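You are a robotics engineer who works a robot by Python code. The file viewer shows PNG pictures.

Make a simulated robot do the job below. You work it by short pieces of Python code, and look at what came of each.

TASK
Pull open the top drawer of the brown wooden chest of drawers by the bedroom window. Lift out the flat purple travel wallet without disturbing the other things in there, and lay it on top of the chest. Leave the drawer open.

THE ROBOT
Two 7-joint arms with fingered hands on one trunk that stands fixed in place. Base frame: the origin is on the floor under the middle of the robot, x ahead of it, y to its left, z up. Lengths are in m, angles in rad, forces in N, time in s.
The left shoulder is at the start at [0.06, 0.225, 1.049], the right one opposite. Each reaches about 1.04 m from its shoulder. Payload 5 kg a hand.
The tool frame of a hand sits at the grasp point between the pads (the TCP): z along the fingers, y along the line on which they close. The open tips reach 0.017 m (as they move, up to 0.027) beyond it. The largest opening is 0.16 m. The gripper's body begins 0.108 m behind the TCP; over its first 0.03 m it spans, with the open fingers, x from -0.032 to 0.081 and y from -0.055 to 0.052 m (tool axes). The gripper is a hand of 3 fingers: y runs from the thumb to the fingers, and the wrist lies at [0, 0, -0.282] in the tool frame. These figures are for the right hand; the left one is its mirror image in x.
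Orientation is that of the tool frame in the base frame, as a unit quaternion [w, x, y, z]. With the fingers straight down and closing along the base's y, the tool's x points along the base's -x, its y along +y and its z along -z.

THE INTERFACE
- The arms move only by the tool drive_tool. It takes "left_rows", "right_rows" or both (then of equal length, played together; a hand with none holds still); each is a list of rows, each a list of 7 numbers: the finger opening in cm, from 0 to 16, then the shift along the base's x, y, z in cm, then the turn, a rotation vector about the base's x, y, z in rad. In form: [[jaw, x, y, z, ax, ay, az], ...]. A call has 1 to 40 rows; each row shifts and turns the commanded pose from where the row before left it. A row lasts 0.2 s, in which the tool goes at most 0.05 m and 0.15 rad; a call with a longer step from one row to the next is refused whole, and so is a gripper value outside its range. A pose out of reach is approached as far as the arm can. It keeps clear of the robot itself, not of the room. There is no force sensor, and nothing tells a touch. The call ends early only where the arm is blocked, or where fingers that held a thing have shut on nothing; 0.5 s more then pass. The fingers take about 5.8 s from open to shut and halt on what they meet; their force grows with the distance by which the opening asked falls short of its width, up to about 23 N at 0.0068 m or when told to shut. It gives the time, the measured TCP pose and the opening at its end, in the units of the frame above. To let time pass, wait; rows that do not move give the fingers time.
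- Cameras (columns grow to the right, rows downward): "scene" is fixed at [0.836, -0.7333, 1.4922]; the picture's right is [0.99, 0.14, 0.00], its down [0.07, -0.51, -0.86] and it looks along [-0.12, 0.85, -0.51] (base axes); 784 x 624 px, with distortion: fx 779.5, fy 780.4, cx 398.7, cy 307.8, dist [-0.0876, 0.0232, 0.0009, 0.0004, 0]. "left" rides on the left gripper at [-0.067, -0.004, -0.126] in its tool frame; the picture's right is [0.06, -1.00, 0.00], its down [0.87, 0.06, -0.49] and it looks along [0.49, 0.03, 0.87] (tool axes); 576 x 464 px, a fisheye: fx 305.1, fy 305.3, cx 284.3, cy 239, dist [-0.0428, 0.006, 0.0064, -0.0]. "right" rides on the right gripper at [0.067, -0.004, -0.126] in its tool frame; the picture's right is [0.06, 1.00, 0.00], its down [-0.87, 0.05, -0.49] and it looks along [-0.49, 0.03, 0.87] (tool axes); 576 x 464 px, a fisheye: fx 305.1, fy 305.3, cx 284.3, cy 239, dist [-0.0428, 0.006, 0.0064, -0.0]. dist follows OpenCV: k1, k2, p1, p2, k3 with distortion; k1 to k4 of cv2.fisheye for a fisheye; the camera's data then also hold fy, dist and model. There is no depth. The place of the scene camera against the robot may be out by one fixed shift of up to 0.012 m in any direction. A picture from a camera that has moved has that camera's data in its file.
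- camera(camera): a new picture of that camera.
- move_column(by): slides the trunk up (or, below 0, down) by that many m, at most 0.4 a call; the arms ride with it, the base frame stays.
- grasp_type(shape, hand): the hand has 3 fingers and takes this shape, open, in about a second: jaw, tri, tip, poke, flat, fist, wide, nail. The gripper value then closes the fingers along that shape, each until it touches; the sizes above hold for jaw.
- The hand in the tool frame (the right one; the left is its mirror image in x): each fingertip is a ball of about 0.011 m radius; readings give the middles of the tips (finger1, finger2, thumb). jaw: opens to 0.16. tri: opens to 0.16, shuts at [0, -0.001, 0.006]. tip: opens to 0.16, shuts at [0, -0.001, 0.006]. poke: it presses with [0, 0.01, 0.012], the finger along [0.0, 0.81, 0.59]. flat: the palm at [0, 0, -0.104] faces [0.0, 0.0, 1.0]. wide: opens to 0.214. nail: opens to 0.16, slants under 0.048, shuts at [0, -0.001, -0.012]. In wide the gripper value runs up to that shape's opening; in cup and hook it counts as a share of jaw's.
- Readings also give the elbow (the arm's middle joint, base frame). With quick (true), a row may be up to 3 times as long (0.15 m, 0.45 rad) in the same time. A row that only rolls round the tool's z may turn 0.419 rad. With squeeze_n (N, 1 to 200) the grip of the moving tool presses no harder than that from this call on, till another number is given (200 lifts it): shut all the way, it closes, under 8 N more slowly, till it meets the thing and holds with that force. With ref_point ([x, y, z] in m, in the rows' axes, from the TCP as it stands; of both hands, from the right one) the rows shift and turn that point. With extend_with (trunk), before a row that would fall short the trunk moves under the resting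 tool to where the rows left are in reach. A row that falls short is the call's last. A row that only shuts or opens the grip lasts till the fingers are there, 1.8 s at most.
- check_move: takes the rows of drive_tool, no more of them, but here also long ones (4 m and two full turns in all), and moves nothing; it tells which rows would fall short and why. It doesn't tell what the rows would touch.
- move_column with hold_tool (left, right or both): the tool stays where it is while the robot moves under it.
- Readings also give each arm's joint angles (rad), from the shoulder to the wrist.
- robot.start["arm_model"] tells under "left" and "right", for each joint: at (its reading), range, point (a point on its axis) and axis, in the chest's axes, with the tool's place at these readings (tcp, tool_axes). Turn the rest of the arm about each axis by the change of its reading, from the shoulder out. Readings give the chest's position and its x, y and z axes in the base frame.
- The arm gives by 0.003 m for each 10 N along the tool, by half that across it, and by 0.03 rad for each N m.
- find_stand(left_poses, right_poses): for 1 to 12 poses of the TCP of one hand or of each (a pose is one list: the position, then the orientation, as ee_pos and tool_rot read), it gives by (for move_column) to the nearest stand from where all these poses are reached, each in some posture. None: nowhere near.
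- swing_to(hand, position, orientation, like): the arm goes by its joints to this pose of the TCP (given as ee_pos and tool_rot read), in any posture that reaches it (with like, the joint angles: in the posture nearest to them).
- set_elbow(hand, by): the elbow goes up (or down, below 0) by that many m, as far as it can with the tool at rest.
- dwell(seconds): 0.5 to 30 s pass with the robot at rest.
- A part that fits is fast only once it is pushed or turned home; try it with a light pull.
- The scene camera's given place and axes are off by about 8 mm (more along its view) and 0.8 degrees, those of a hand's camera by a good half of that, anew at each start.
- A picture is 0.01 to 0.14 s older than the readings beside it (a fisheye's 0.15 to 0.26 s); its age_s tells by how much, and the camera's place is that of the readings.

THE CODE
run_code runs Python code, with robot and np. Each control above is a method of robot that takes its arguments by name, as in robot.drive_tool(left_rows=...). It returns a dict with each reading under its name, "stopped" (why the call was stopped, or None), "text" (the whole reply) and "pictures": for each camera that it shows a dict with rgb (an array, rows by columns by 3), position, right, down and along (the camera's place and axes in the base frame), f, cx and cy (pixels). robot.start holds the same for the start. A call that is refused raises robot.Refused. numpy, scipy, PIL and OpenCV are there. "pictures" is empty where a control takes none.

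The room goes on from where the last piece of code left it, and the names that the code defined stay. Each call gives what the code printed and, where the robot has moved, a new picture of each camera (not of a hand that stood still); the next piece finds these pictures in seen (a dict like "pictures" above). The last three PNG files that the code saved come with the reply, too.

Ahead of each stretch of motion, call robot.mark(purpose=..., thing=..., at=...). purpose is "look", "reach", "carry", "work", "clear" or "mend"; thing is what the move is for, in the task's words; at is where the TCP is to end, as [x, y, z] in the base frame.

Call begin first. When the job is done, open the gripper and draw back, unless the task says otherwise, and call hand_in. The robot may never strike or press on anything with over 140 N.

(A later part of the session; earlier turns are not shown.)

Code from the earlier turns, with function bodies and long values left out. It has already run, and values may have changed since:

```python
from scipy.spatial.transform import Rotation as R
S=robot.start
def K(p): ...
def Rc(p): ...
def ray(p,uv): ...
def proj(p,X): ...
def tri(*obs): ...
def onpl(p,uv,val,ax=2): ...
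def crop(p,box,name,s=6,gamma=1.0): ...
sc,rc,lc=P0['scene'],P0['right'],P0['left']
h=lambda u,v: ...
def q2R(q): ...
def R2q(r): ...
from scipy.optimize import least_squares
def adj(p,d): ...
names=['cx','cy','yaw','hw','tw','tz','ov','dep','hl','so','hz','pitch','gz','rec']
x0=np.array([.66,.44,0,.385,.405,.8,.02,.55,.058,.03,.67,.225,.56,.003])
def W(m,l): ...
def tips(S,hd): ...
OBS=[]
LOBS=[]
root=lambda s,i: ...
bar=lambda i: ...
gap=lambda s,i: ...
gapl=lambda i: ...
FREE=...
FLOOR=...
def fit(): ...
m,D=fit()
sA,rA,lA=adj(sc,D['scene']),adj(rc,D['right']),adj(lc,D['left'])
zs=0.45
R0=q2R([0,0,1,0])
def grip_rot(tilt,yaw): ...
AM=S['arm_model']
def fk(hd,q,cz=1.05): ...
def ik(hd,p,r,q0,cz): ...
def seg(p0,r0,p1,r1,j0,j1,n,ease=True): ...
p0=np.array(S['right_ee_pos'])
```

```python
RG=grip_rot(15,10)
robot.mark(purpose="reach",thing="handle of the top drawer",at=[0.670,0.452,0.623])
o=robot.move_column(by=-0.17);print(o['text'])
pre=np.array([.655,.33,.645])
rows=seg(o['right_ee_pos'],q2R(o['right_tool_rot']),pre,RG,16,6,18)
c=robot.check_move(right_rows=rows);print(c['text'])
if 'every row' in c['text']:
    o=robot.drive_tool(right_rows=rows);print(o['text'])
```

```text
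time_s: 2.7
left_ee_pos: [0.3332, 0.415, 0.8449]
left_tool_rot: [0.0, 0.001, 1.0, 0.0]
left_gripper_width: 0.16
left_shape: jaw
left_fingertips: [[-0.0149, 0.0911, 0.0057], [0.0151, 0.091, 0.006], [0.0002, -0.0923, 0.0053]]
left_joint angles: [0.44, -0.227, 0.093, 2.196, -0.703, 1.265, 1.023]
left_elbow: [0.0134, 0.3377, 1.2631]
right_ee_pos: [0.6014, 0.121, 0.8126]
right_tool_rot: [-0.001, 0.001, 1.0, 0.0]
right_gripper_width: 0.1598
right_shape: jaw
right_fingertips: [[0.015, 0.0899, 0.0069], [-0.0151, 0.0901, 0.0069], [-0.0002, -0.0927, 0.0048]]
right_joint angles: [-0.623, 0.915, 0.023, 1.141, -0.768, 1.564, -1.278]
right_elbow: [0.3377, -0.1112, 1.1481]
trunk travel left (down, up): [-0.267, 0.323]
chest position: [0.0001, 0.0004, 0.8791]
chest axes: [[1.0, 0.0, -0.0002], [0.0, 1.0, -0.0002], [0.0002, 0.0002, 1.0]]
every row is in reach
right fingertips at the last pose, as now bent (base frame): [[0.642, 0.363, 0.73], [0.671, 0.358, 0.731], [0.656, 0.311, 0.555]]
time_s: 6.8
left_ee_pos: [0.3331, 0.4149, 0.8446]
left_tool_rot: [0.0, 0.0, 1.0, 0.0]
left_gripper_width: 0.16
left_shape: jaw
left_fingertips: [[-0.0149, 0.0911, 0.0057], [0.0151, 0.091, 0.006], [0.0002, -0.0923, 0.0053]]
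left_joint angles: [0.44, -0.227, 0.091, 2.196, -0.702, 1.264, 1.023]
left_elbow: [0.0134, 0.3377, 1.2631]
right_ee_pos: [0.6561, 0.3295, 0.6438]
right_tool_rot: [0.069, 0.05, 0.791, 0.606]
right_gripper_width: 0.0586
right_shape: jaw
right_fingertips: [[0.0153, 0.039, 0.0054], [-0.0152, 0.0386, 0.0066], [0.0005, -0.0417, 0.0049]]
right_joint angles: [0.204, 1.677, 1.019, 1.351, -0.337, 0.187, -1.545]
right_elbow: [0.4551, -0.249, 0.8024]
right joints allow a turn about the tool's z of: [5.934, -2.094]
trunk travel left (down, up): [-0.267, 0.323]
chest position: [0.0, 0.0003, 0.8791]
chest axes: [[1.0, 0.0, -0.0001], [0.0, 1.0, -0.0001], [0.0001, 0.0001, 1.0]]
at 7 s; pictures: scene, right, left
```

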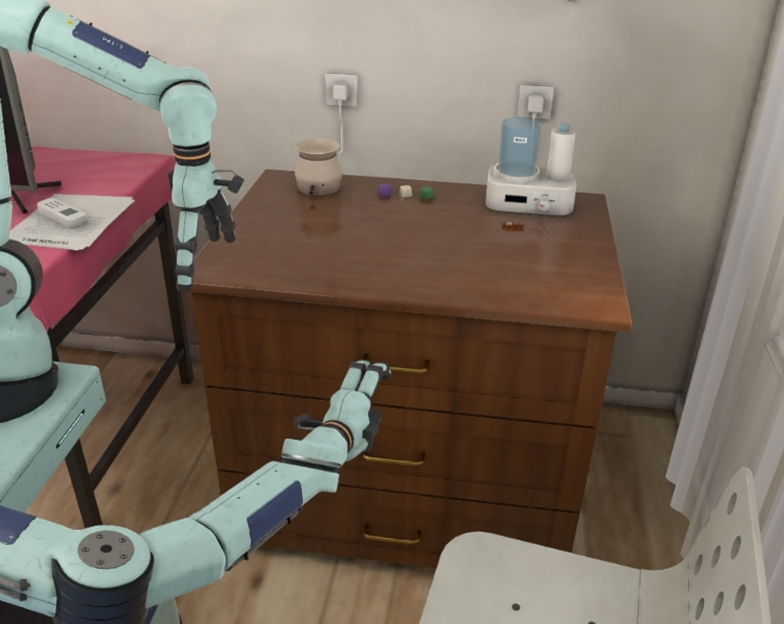

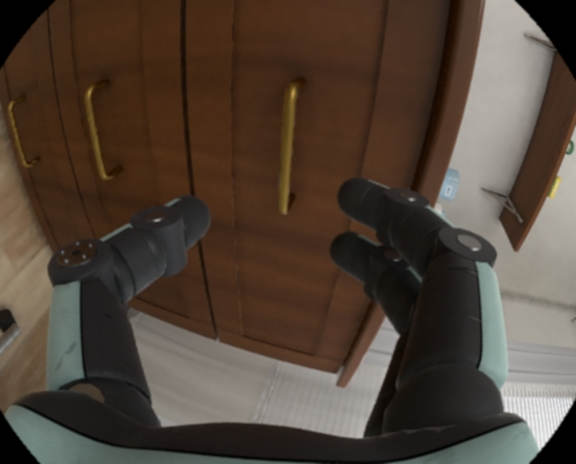

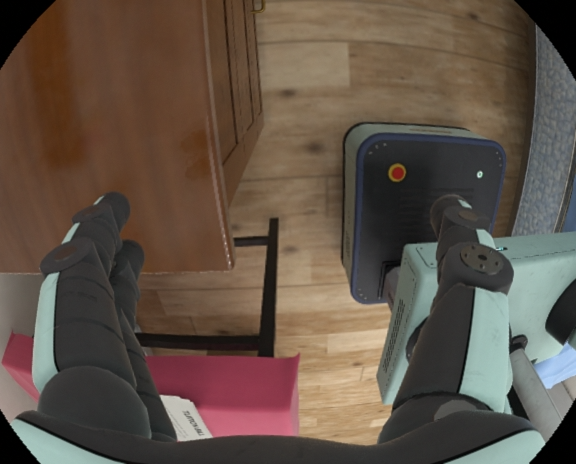

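```python
P1=dict(seen);o1=o
r1=P1['right'];r1A=adj(r1,D['right'])
for i in range(3):
  for s in (-1,1): print(i,s,proj(r1A,root(s,i)(m)).round(1),proj(r1A,W(m,[s*.05,-m['so'],m['hz']-i*m['pitch']])).round(1))
print(proj(r1A,gap(1,0)(m)),proj(r1A,W(m,[m['tw'],-m['ov'],m['tz']])))
print([proj(r1A,X).round(1) for X in tips(o1,'right')])
l1A=adj(P1['left'],D['left']);print(proj(l1A,W(m,[-m['tw'],-m['ov'],m['tz']])))
crop(r1,(240,60,350,230),'a.png',7,.7)
crop(r1,(0,60,140,200),'b.png',7,.7)
crop(r1,(150,160,420,400),'c.png',4,.7)
```

```text
0 -1 [307.6  81.7] [298.1  99. ]
0 1 [296.1 197.5] [288.6 205.9]
1 -1 [108.6  80. ] [90.1 95.1]
1 1 [121.8 167.1] [104.4 172. ]
2 -1 [23.6 95. ] [  9.8 107.2]
2 1 [ 38.1 156.8] [ 23.7 160.5]
[218.90257853 339.74243802] [345.18195147 384.95408483]
[array([359.4, 194.9]), array([348.6, 246.7]), array([196.5, 213.4])]
[233.23759231 269.15734776]
at 7 s; pictures: a.png, b.png, c.png
```

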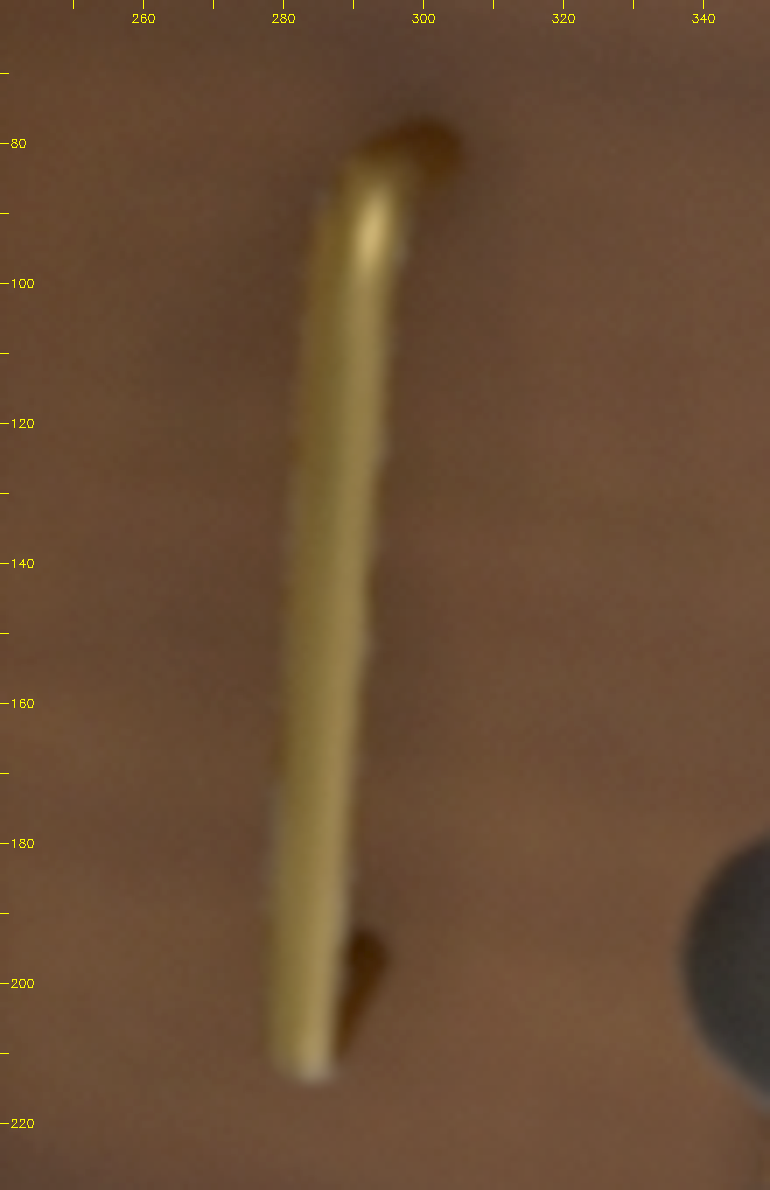

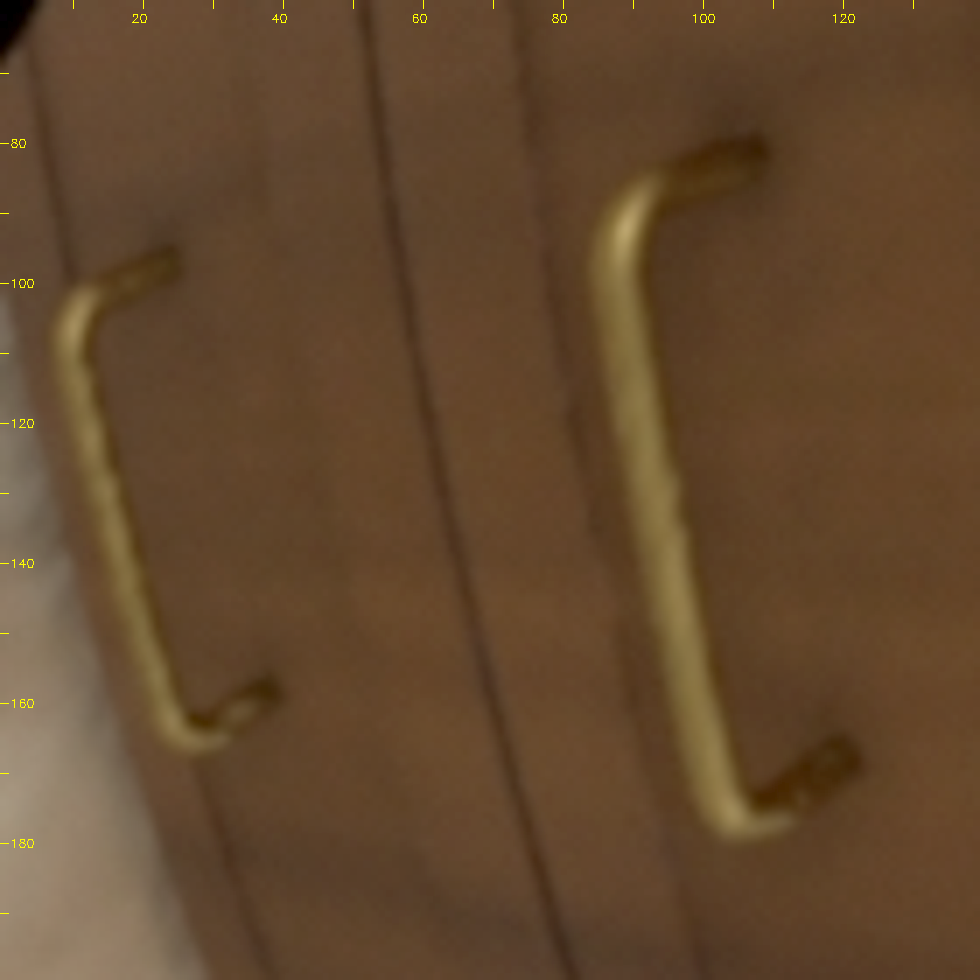

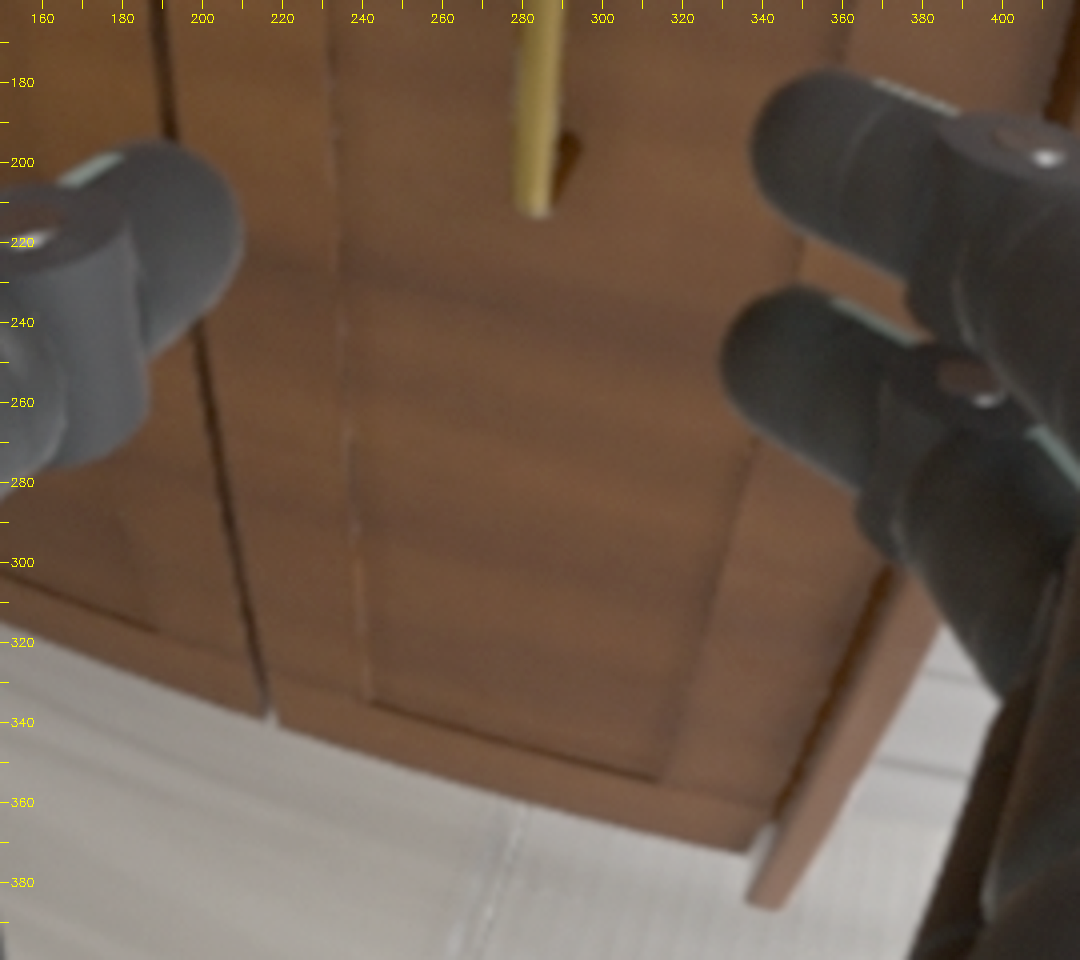

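```python
for f,uv in [(root(-1,0),(300.5,81.5)),(root(1,0),(291.3,196.3)),(root(-1,1),(106.7,82)),(root(1,1),(120,167.5)),(root(-1,2),(24.3,96.5)),(root(1,2),(38.5,158)),(gap(1,0),(217,340.3)),(lambda m:W(m,[m['tw'],-m['ov'],m['tz']]),(344.7,387.8))]:
    OBS.append(('right',r1,f,uv,.8))
for X,uv in zip(tips(o1,'right'),[(358,197.5),(348,249.3),(190,215)]): OBS.append(('right',r1,(lambda m,X=X:X),uv,2.5))
for f,uv in [(bar(0),(289,110)),(bar(0),(283.3,190)),(bar(1),(89,110)),(bar(1),(98.8,160)),(bar(2),(15.7,135))]: LOBS.append(('right',r1,f,uv,.6))
OBS.append(('left',P1['left'],lambda m:W(m,[-m['tw'],-m['ov'],m['tz']]),(233,269.5),2))
m,D=fit()
print(W(m,[0,-m['so'],m['hz']]),W(m,[0,m['rec'],m['hz']]))
```

```text
cx 0.6726 0.0011 | cy 0.4794 0.0019 | yaw -0.0016 0.0022 | hw 0.4003 0.0016 | tw 0.4229 0.0016 | tz 0.7568 0.0015 | ov 0.0156 0.0022 | dep 0.5655 0.0055 | hl 0.0599 0.0005 | so 0.0324 0.0016 | hz 0.6184 0.0012 | pitch 0.2358 0.0013 | gz 0.5004 0.002 | rec 0.0012 0.0016 | 
 [[ 0.0002  0.001  -0.0076 -0.016   0.0084 -0.0166]
 [ 0.0052  0.0025 -0.0045 -0.0045 -0.0041  0.0031]
 [ 0.      0.0006  0.0004 -0.0051  0.0013  0.0004]] 
 [-0.7 -0.2 -0.7  0.2  0.2 -0.2  0.  -0.   0.1  0.   0.5 -2.1  0.2  0.1
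  0.2  0.   0.6 -0.3  0.3 -0.4  0.8 -0.6  0.2 -0.6 -0.3 -0.3  0.7  0.3
 -0.  -0.3 -0.4 -0.1  1.2  1.  -0.7 -0.8 -0.6  0.8 -0.3 -0.1 -0.3 -0.1
 -0.3 -0.5  0.4 -0.1  0.8  0.3  0.3 -0.1  1.  -0.4 -0.9 -0.2 -1.5  0.7
  0.5 -0.4  0.1  0.7 -0.2 -0.   0.  -0.1  0.1  0.2 -0.8  0.2 -0.2 -0.4
 -0.2  0.  -1.1  0.1 -0.9 -0.3  0.2 -0.1 -0.  -0.2 -1.  -0.3 -1.2 -0.2
  1.   0.4  0.1 -0.  -1.  -0.8 -0.5 -0.3 -0.  -0.1  0.3 -0.1  0.3  0.1
  0.8  0.3 -0.4  0.3  0.   0.1  0.2 -0.5  0.3  0.1  0.3 -0.6  0.5  0.2
  0.4 -0.2  0.4  0.1  0.5  0.2 -0.3  0.2 -0.4  0.1 -0.4 -0.3 -0.1 -0.3
 -0.1  0.   0.1 -0.6 -1.3  0.7 -1.4  1.7  0.8 -0.9 -0.6 -0.6  0.4  0.
  0.2  0.1 -0.7  0.2  0.1 -0.6]
[0.67253309 0.44701198 0.61841247] [0.67258744 0.48055289 0.61841247]
at 7 s; pictures: none, as the robot has not moved
```

```python
RG2=grip_rot(11,10)
g=np.array([.670,.4535,.6175])
rows=seg(pre,RG,g,RG2,6,2.6,8)
c=robot.check_move(right_rows=rows);print(c['text'])
def show(o,hd):
    print(o['stopped'],o['time_s'],{k:o[k] for k in o if k.startswith(hd)},o['chest position'])
if 'every row' in c['text']:
    o=robot.drive_tool(right_rows=rows);show(o,'right');print(np.round(tips(o,'right'),4))
```

```text
every row is in reach
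right fingertips at the last pose, as now bent (base frame): [[0.657, 0.47, 0.654], [0.686, 0.465, 0.655], [0.671, 0.451, 0.576]]
None 9.0 {'right_ee_pos': [0.6702, 0.4552, 0.6165], 'right_tool_rot': [0.067, 0.055, 0.769, 0.633], 'right_gripper_width': 0.0281, 'right_shape': 'jaw', 'right_fingertips': [[0.0147, 0.0227, 0.0062], [-0.0154, 0.0239, 0.0053], [0.0004, -0.0221, 0.0042]], 'right_joint angles': [-0.098, 1.965, 1.253, 0.812, -0.4, 0.377, -1.744], 'right_elbow': [0.4234, -0.1014, 0.7508], "right joints allow a turn about the tool's z of": [5.585, -1.571]} [0.0001, 0.0003, 0.879]
[[0.6568 0.468  0.6371]
 [0.6863 0.4623 0.6395]
 [0.6705 0.4551 0.594 ]]
at 9 s; pictures: scene, right
```

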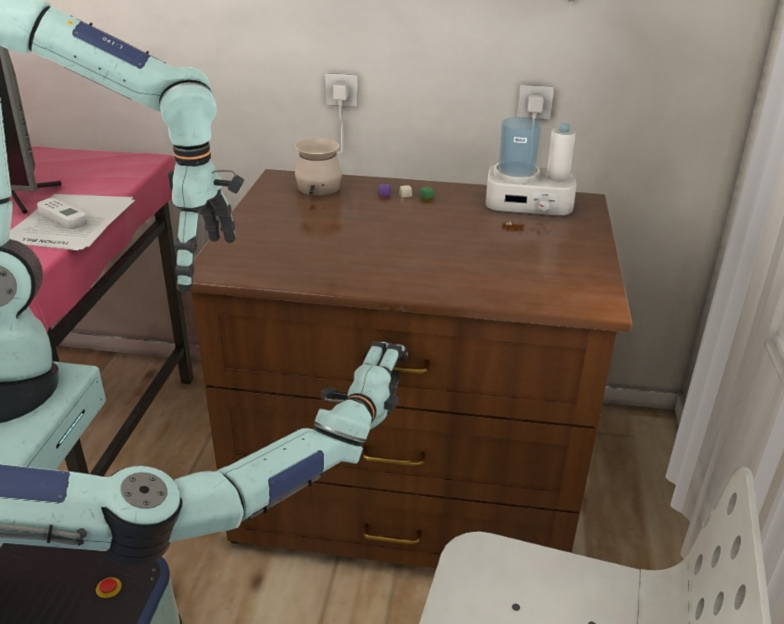

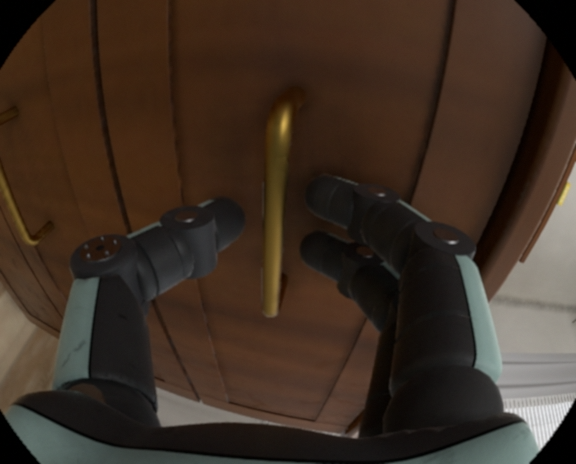

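```python
o=robot.drive_tool(right_rows=[[0,0,0,0,0,0,0]]);show(o,'right')
robot.mark(purpose="work",thing="top drawer",at=[0.670,0.1935,0.6175])
rows=seg(g,RG2,g+[0,-.26,0],RG2,0,0,20)
c=robot.check_move(right_rows=rows);print(c['text'])
if 'every row' in c['text']:
    o=robot.drive_tool(right_rows=rows);show(o,'right')
```

```text
None 10.7 {'right_ee_pos': [0.669, 0.4565, 0.6169], 'right_tool_rot': [0.069, 0.054, 0.769, 0.633], 'right_gripper_width': 0.0, 'right_shape': 'jaw', 'right_fingertips': [[0.0152, 0.0036, 0.0039], [-0.0157, 0.0077, 0.0063], [0.0008, -0.0094, 0.003]], 'right_joint angles': [-0.101, 1.965, 1.255, 0.806, -0.4, 0.379, -1.745], 'right_elbow': [0.4186, -0.1019, 0.75], "right joints allow a turn about the tool's z of": [5.585, -1.571]} [0.0003, 0.0006, 0.879]
every row is in reach
right fingertips at the last pose, as now bent (base frame): [[0.656, 0.201, 0.62], [0.686, 0.199, 0.624], [0.671, 0.195, 0.608]]
None 15.2 {'right_ee_pos': [0.67, 0.194, 0.6162], 'right_tool_rot': [0.068, 0.055, 0.769, 0.634], 'right_gripper_width': 0.0, 'right_shape': 'jaw', 'right_fingertips': [[0.0157, 0.0031, 0.0035], [-0.0147, 0.0025, 0.0054], [0.0006, -0.0067, 0.0036]], 'right_joint angles': [0.536, 1.726, 1.1, 1.452, -0.452, 0.394, -1.728], 'right_elbow': [0.4187, -0.3566, 0.7445], "right joints allow a turn about the tool's z of": [6.109, -1.745]} [0.0002, 0.0003, 0.8791]
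at 15 s; pictures: scene, right
```

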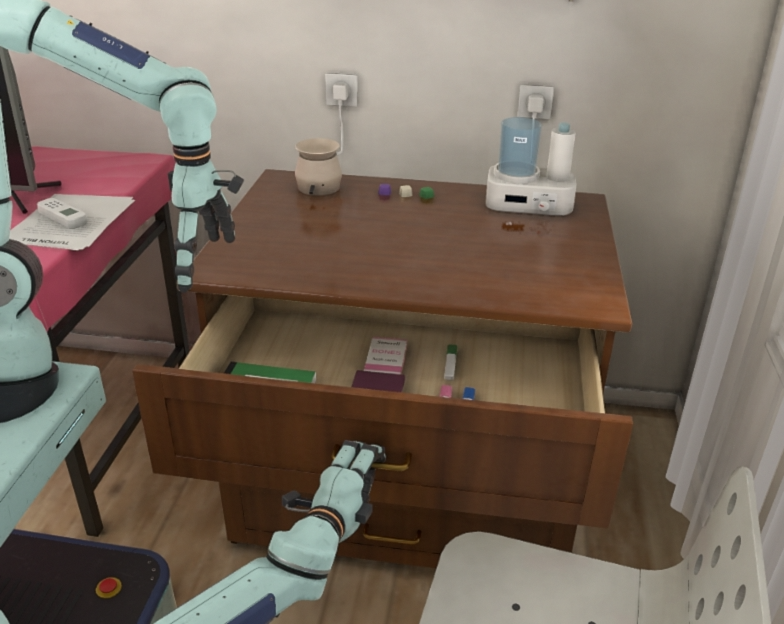

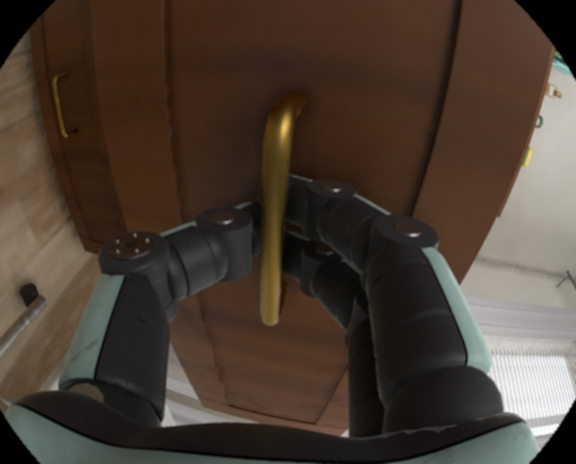

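```python
P2=dict(seen)
P2['left']=robot.camera(camera='left')['pictures']['left']
s2=adj(P2['scene'],D['scene']);l2=adj(P2['left'],D['left'])
crop(s2,(170,280,640,430),'a.png',3,.7)
crop(l2,(150,0,480,280),'b.png',4,.7)
crop(s2,(330,325,490,410),'c.png',8,.7)
for z in (.52,.54,.56):
    print(z,[onpl(s2,uv,z) for uv in [(357,371),(405,374),(256,311),(578,344),(371,338)]])
```

```text
0.52 [array([0.5799, 0.5577, 0.52  ]), array([0.6808, 0.5642, 0.52  ]), array([0.3011, 0.7502, 0.52  ]), array([1.0477, 0.7392, 0.52  ]), array([0.5875, 0.6847, 0.52  ])]
0.54 [array([0.5851, 0.5311, 0.54  ]), array([0.684 , 0.5375, 0.54  ]), array([0.3121, 0.7197, 0.54  ]), array([1.0434, 0.7089, 0.54  ]), array([0.5926, 0.6555, 0.54  ])]
0.56 [array([0.5904, 0.5045, 0.56  ]), array([0.6872, 0.5107, 0.56  ]), array([0.3231, 0.6891, 0.56  ]), array([1.0391, 0.6786, 0.56  ]), array([0.5978, 0.6262, 0.56  ])]
at 15 s; pictures: a.png, b.png, c.png
```

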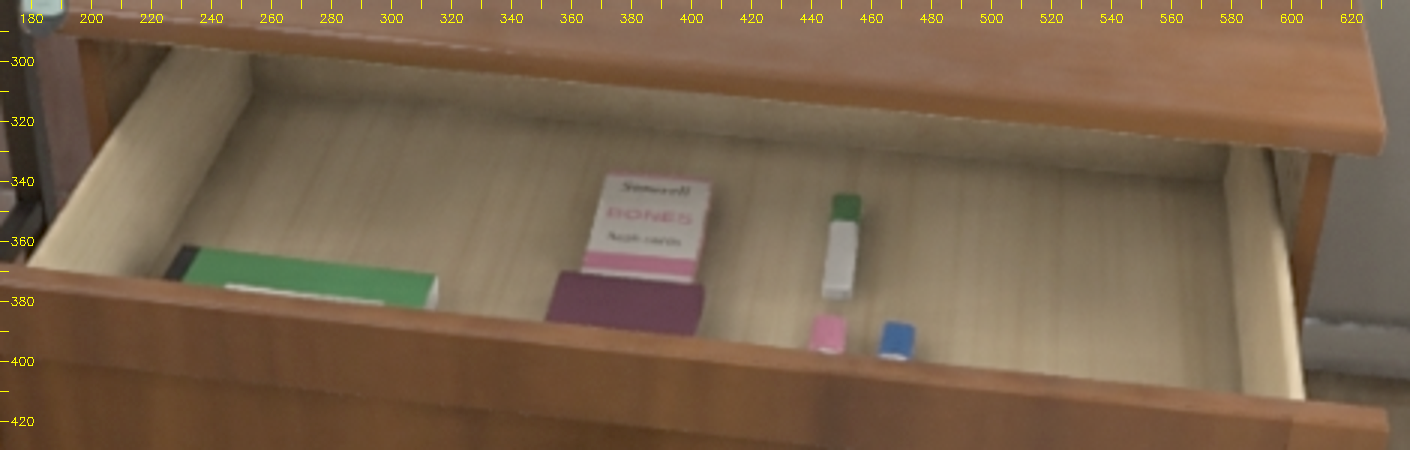

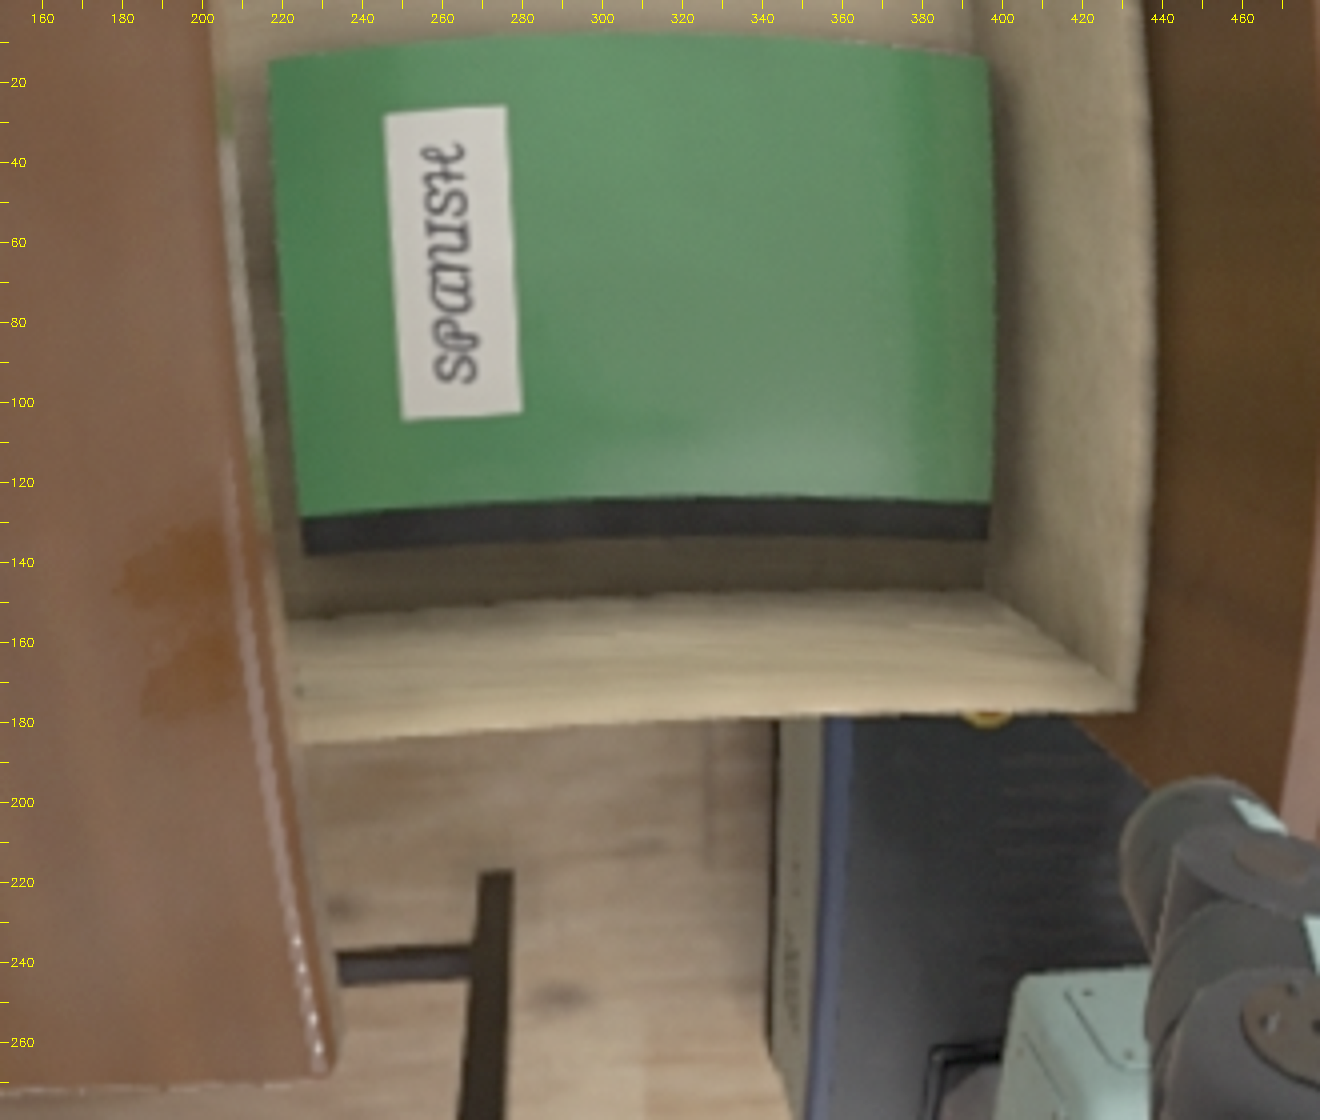

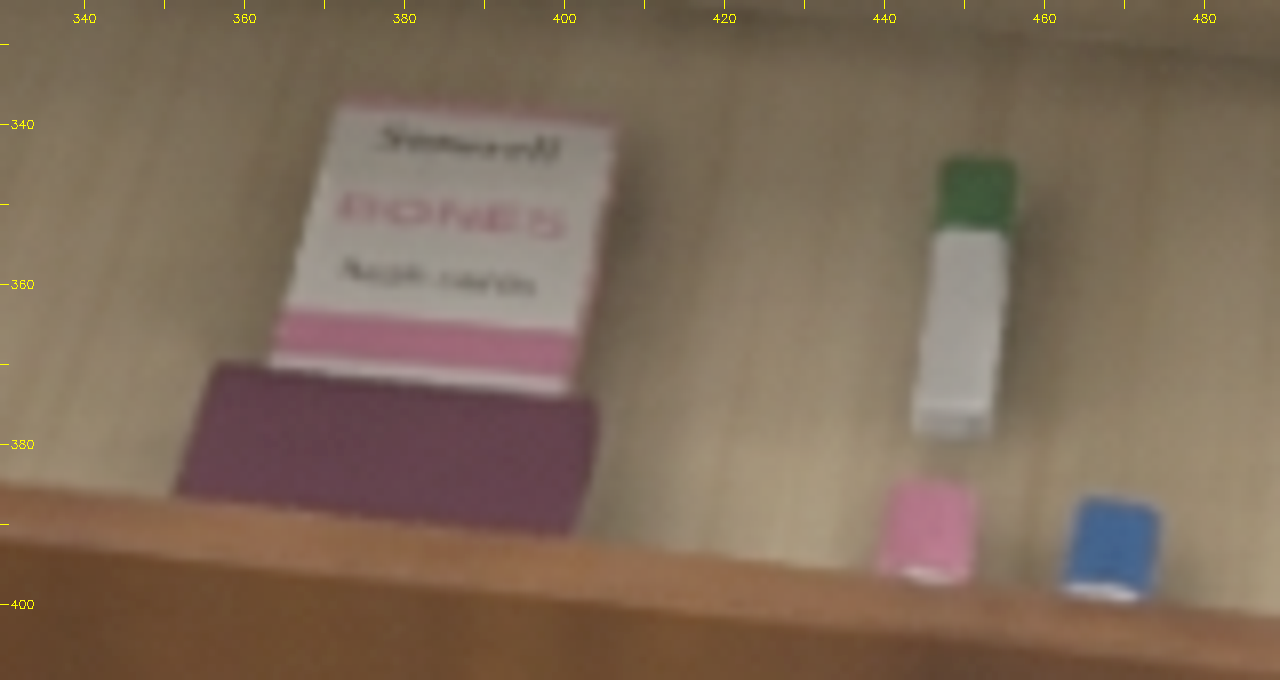

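```python
print('book',tri((s2,(315.3,371)),(l2,(216.5,14.5))),tri((s2,(230.3,361.3)),(l2,(225,138.5))),tri((s2,(236.3,362)),(l2,(224.5,129))),tri((s2,(245,374.3)),(l2,(250,104.7))))
print('floor corner',[ (z,onpl(l2,(397,147),z),onpl(l2,(230,154),z),onpl(s2,(254,310),z),onpl(s2,(578,341),z),onpl(s2,(228,352),z)) for z in (.52,.53,.54,.55)])
```

```text
book (array([0.508 , 0.4913, 0.5596]), [0.0005, 0.0005]) (array([0.3279, 0.496 , 0.5579]), [0.0005, 0.0005]) (array([0.3414, 0.4949, 0.5586]), [0.0007, 0.0007]) (array([0.3719, 0.4567, 0.5592]), [0.0005, 0.0005])
floor corner [(0.52, array([0.2968, 0.2381, 0.52  ]), array([0.2965, 0.4991, 0.52  ]), array([0.2952, 0.7537, 0.52  ]), array([1.0484, 0.7514, 0.52  ]), array([0.2907, 0.5781, 0.52  ])), (0.53, array([0.299 , 0.2419, 0.53  ]), array([0.2988, 0.4971, 0.53  ]), array([0.3007, 0.7384, 0.53  ]), array([1.0462, 0.7361, 0.53  ]), array([0.2963, 0.5646, 0.53  ])), (0.54, array([0.3013, 0.2457, 0.54  ]), array([0.301 , 0.4952, 0.54  ]), array([0.3063, 0.7231, 0.54  ]), array([1.044 , 0.7209, 0.54  ]), array([0.3019, 0.551 , 0.54  ])), (0.55, array([0.3036, 0.2496, 0.55  ]), array([0.3033, 0.4932, 0.55  ]), array([0.3118, 0.7078, 0.55  ]), array([1.0419, 0.7056, 0.55  ]), array([0.3075, 0.5375, 0.55  ]))]
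at 15 s; pictures: none, as the robot has not moved
```

```python
robot.mark(purpose="work",thing="top drawer",at=[0.670,0.1185,0.6175])
rows=seg(g,RG2,g+[0,-.075,0],RG2,0,0,9)
c=robot.check_move(right_rows=rows);print(c['text'])
if 'every row' in c['text']:
    o=robot.drive_tool(right_rows=rows);show(o,'right')
```

```text
every row is in reach
right fingertips at the last pose, as now bent (base frame): [[0.656, 0.126, 0.619], [0.686, 0.122, 0.62], [0.671, 0.121, 0.61]]
None 17.3 {'right_ee_pos': [0.6712, 0.1202, 0.6167], 'right_tool_rot': [0.068, 0.054, 0.769, 0.633], 'right_gripper_width': 0.0, 'right_shape': 'jaw', 'right_fingertips': [[0.0154, 0.0015, 0.0042], [-0.0147, 0.0025, 0.0054], [0.0006, -0.0067, 0.0036]], 'right_joint angles': [0.675, 1.674, 1.103, 1.511, -0.475, 0.497, -1.78], 'right_elbow': [0.3899, -0.4166, 0.7474], "right joints allow a turn about the tool's z of": [6.109, -1.571]} [0.0001, 0.0003, 0.879]
at 17 s; pictures: scene, right
```

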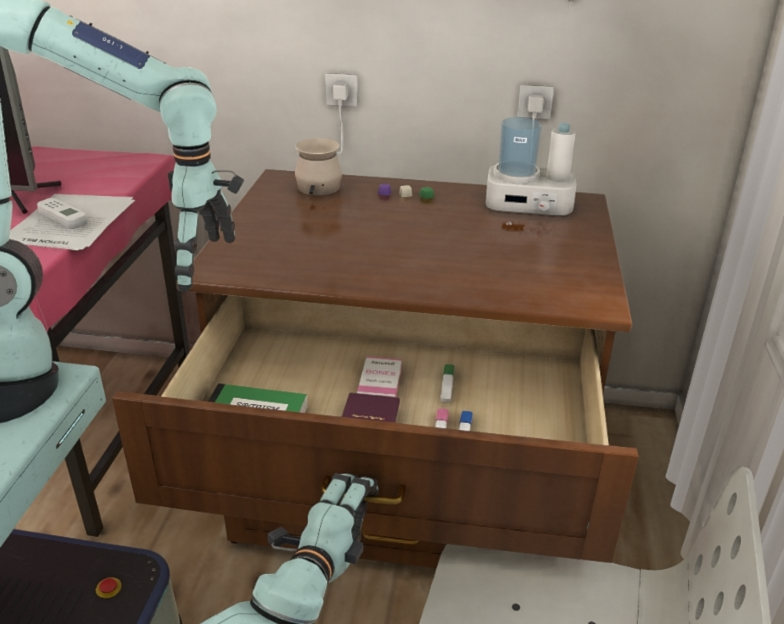

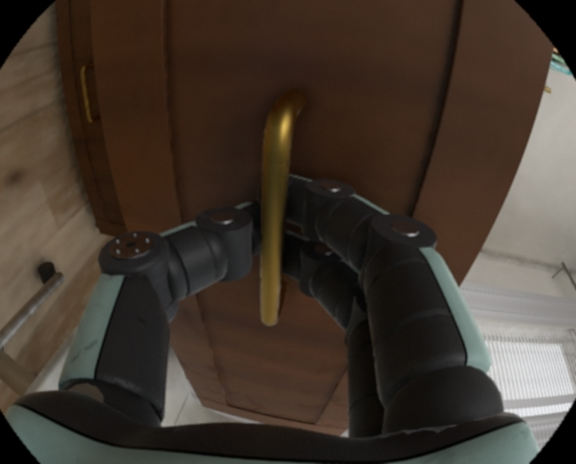

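```python
P3=dict(seen);s3=adj(P3['scene'],D['scene'])
print([onpl(s3,uv,.555) for uv in [(349,393),(399.5,397.5)]])
robot.mark(purpose="clear",thing="handle of the top drawer",at=[0.655,0.02,0.645])
rows=[[3.2,0,0,0,0,0,0]]+seg(g,RG2,g+[-.015,-.10,.027],RG2,3.2,6,7)
c=robot.check_move(right_rows=rows);print(c['text'])
if 'every row' in c['text']:
    o=robot.drive_tool(right_rows=rows);show(o,'right')
RL=R.from_euler('z',-90,degrees=True)*R0
pl=np.array(o['left_ee_pos'])
A=np.array([.635,.33,.80]);B=np.array([.635,.34,.555]);C=np.array([.635,.34,.85]);E=np.array([.61,.64,.78])
rows=seg(pl,R0,A,RL,16,14,14)+seg(A,RL,B,RL,14,14,7)+seg(B,RL,C,RL,14,14,8)+seg(C,RL,E,RL,14,14,9)
print(robot.check_move(left_rows=rows)['text'])
q=np.array(o['left_joint angles'])
for X in (A,B,C,E):
    q,e=ik('left',X,RL,q,.879);print(q.round(2),round(e,4),fk('left',q,.879)[2][3].round(2))
```

```text
[array([0.5872, 0.4378, 0.555 ]), array([0.6862, 0.4404, 0.555 ])]
every row is in reach
right fingertips at the last pose, as now bent (base frame): [[0.641, 0.026, 0.645], [0.671, 0.022, 0.647], [0.656, 0.021, 0.637]]
None 20.2 {'right_ee_pos': [0.6534, 0.0183, 0.645], 'right_tool_rot': [0.068, 0.054, 0.769, 0.633], 'right_gripper_width': 0.059, 'right_shape': 'jaw', 'right_fingertips': [[0.0144, 0.0395, 0.007], [-0.0148, 0.0396, 0.0063], [0.0005, -0.0405, 0.0048]], 'right_joint angles': [0.859, 1.539, 1.117, 1.634, -0.445, 0.616, -1.838], 'right_elbow': [0.3476, -0.488, 0.7774], "right joints allow a turn about the tool's z of": [6.283, -1.571]} [0.0004, -0.0, 0.8784]
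every row is in reach
left fingertips at the last pose, as now bent (base frame): [[0.702, 0.625, 0.774], [0.702, 0.655, 0.774], [0.519, 0.64, 0.775]]
[ 0.24  0.54  0.28  1.44 -0.95  1.45 -0.22] 0.0001 [0.29 0.38 1.17]
[ 0.36  0.85  0.22  1.58 -0.99  0.93  0.09] 0.0 [0.37 0.41 1.06]
[ 0.22  0.51  0.29  1.35 -0.98  1.6  -0.32] 0.0 [0.28 0.38 1.18]
[ 0.64  0.7   0.22  0.91 -0.97  1.67 -0.94] 0.0 [0.3  0.48 1.09]
at 20 s; pictures: scene, right
```

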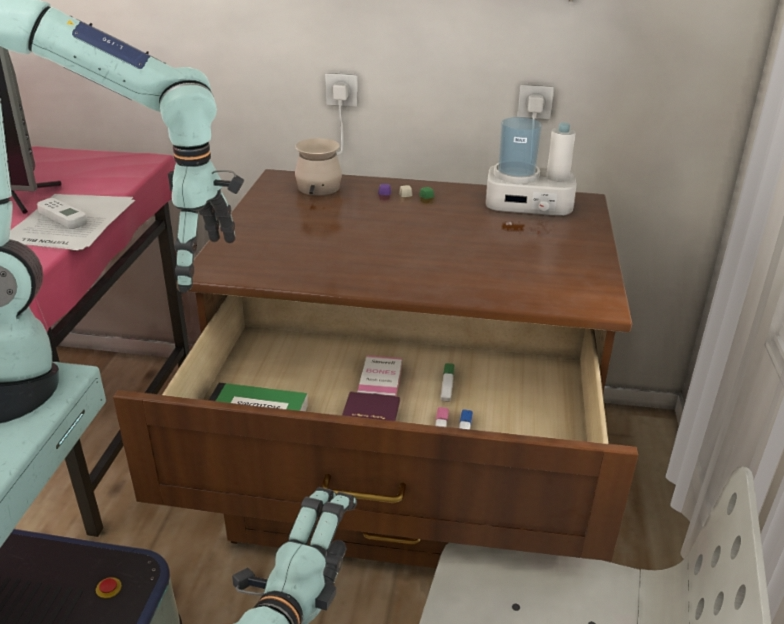

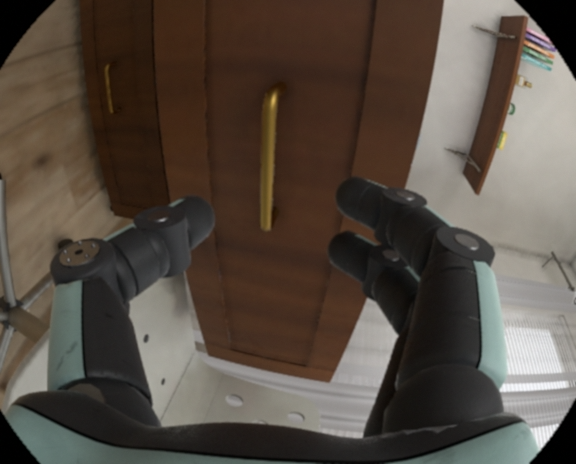

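```python
def curve(ctrl,r0,r1,j0,j1,n):
    ctrl=np.array(ctrl,float);t=np.linspace(0,1,400)
    from scipy.special import comb
    k=len(ctrl)-1;Pp=sum(comb(k,i)*((1-t)**(k-i)*t**i)[:,None]*ctrl[i] for i in range(k+1))
    L=np.r_[0,np.cumsum(np.linalg.norm(np.diff(Pp,axis=0),axis=1))];L/=L[-1]
    s=np.linspace(0,1,n+1);s=.4*s+.6*(3*s**2-2*s**3)
    Q=np.stack([np.interp(s,L,Pp[:,i]) for i in range(3)],1);rv=(r1*r0.inv()).as_rotvec()
    return [[float(j0+(j1-j0)*(i+1)/n)]+list(map(float,(Q[i+1]-Q[i])*100))+list(map(float,rv*(s[i+1]-s[i]))) for i in range(n)],Q
A=np.array([.636,.34,.73])
rows,Q=curve([pl,[.52,.36,.85],[.636,.34,.84],A],R0,RL,16,13.5,15)
robot.mark(purpose="reach",thing="purple travel wallet",at=[0.636,0.34,0.555])
c=robot.check_move(left_rows=rows);print(c['text'])
if 'every row' in c['text']:
    o=robot.drive_tool(left_rows=rows);show(o,'left')
```

```text
every row is in reach
left fingertips at the last pose, as now bent (base frame): [[0.728, 0.325, 0.724], [0.728, 0.355, 0.724], [0.545, 0.34, 0.725]]
None 23.7 {'left_ee_pos': [0.6365, 0.3396, 0.7286], 'left_tool_rot': [0.001, 0.707, 0.707, -0.004], 'left_gripper_width': 0.1326, 'left_shape': 'jaw', 'left_fingertips': [[-0.0153, 0.0769, 0.0063], [0.0146, 0.0771, 0.0057], [-0.0001, -0.0785, 0.0053]], 'left_joint angles': [0.311, 0.611, 0.302, 1.517, -0.949, 1.29, -0.129], 'left_elbow': [0.3112, 0.3957, 1.1463], "left joints allow a turn about the tool's z of": [2.967, -5.236]} [-0.0005, 0.0, 0.8791]
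at 24 s; pictures: scene, left
```

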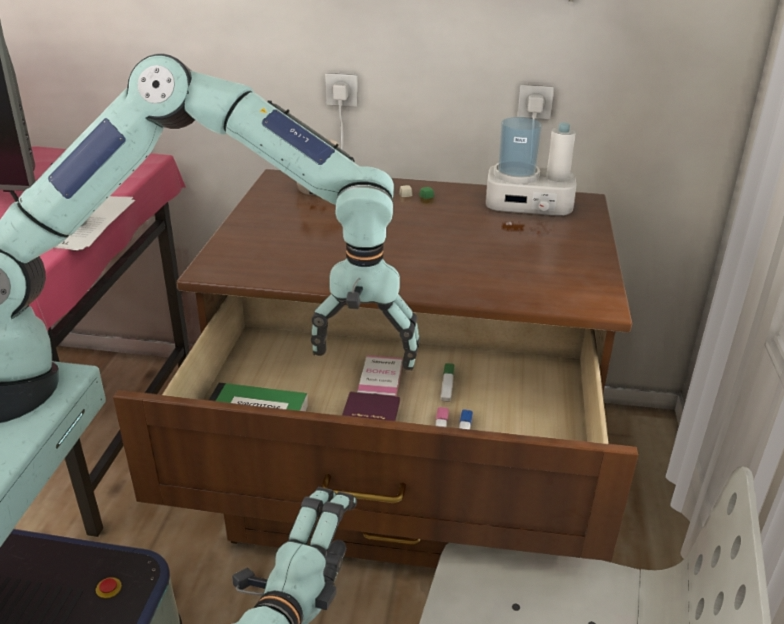

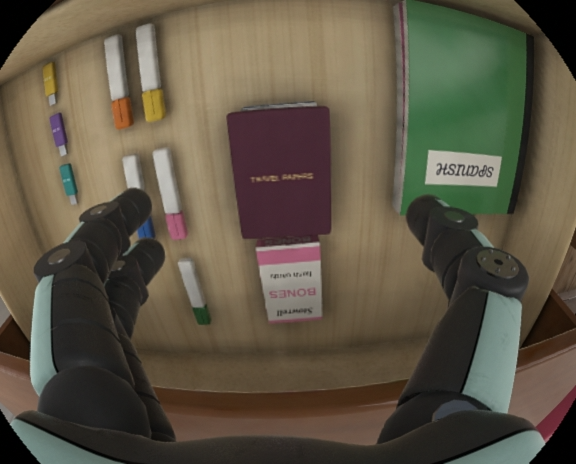

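```python
P4=dict(seen);o4=o
def avg(cam,n=6):
    ps=[robot.camera(camera=cam)['pictures'][cam] for i in range(n)]
    p=dict(ps[-1]);p['rgb']=np.mean([q['rgb'] for q in ps],0).round().astype(np.uint8);return p
P4['left']=avg('left',3);P4['scene']=avg('scene',3)
s4=adj(P4['scene'],D['scene']);l4=adj(P4['left'],D['left'])
crop(l4,(210,85,350,180),'a.png',9,.6)
crop(l4,(220,210,350,335),'b.png',8,.6)
crop(s4,(330,345,480,435),'c.png',9,.6)
print([proj(s4,X).round(1) for X in tips(o4,'left')],[proj(l4,X).round(1) for X in tips(o4,'left')])
```

```text
[array([407.6, 363.4]), array([410. , 353.2]), array([319.8, 348.7])] [array([134.1, 206.3]), array([147.7, 255.3]), array([432. , 216.8])]
at 24 s; pictures: a.png, b.png, c.png
```

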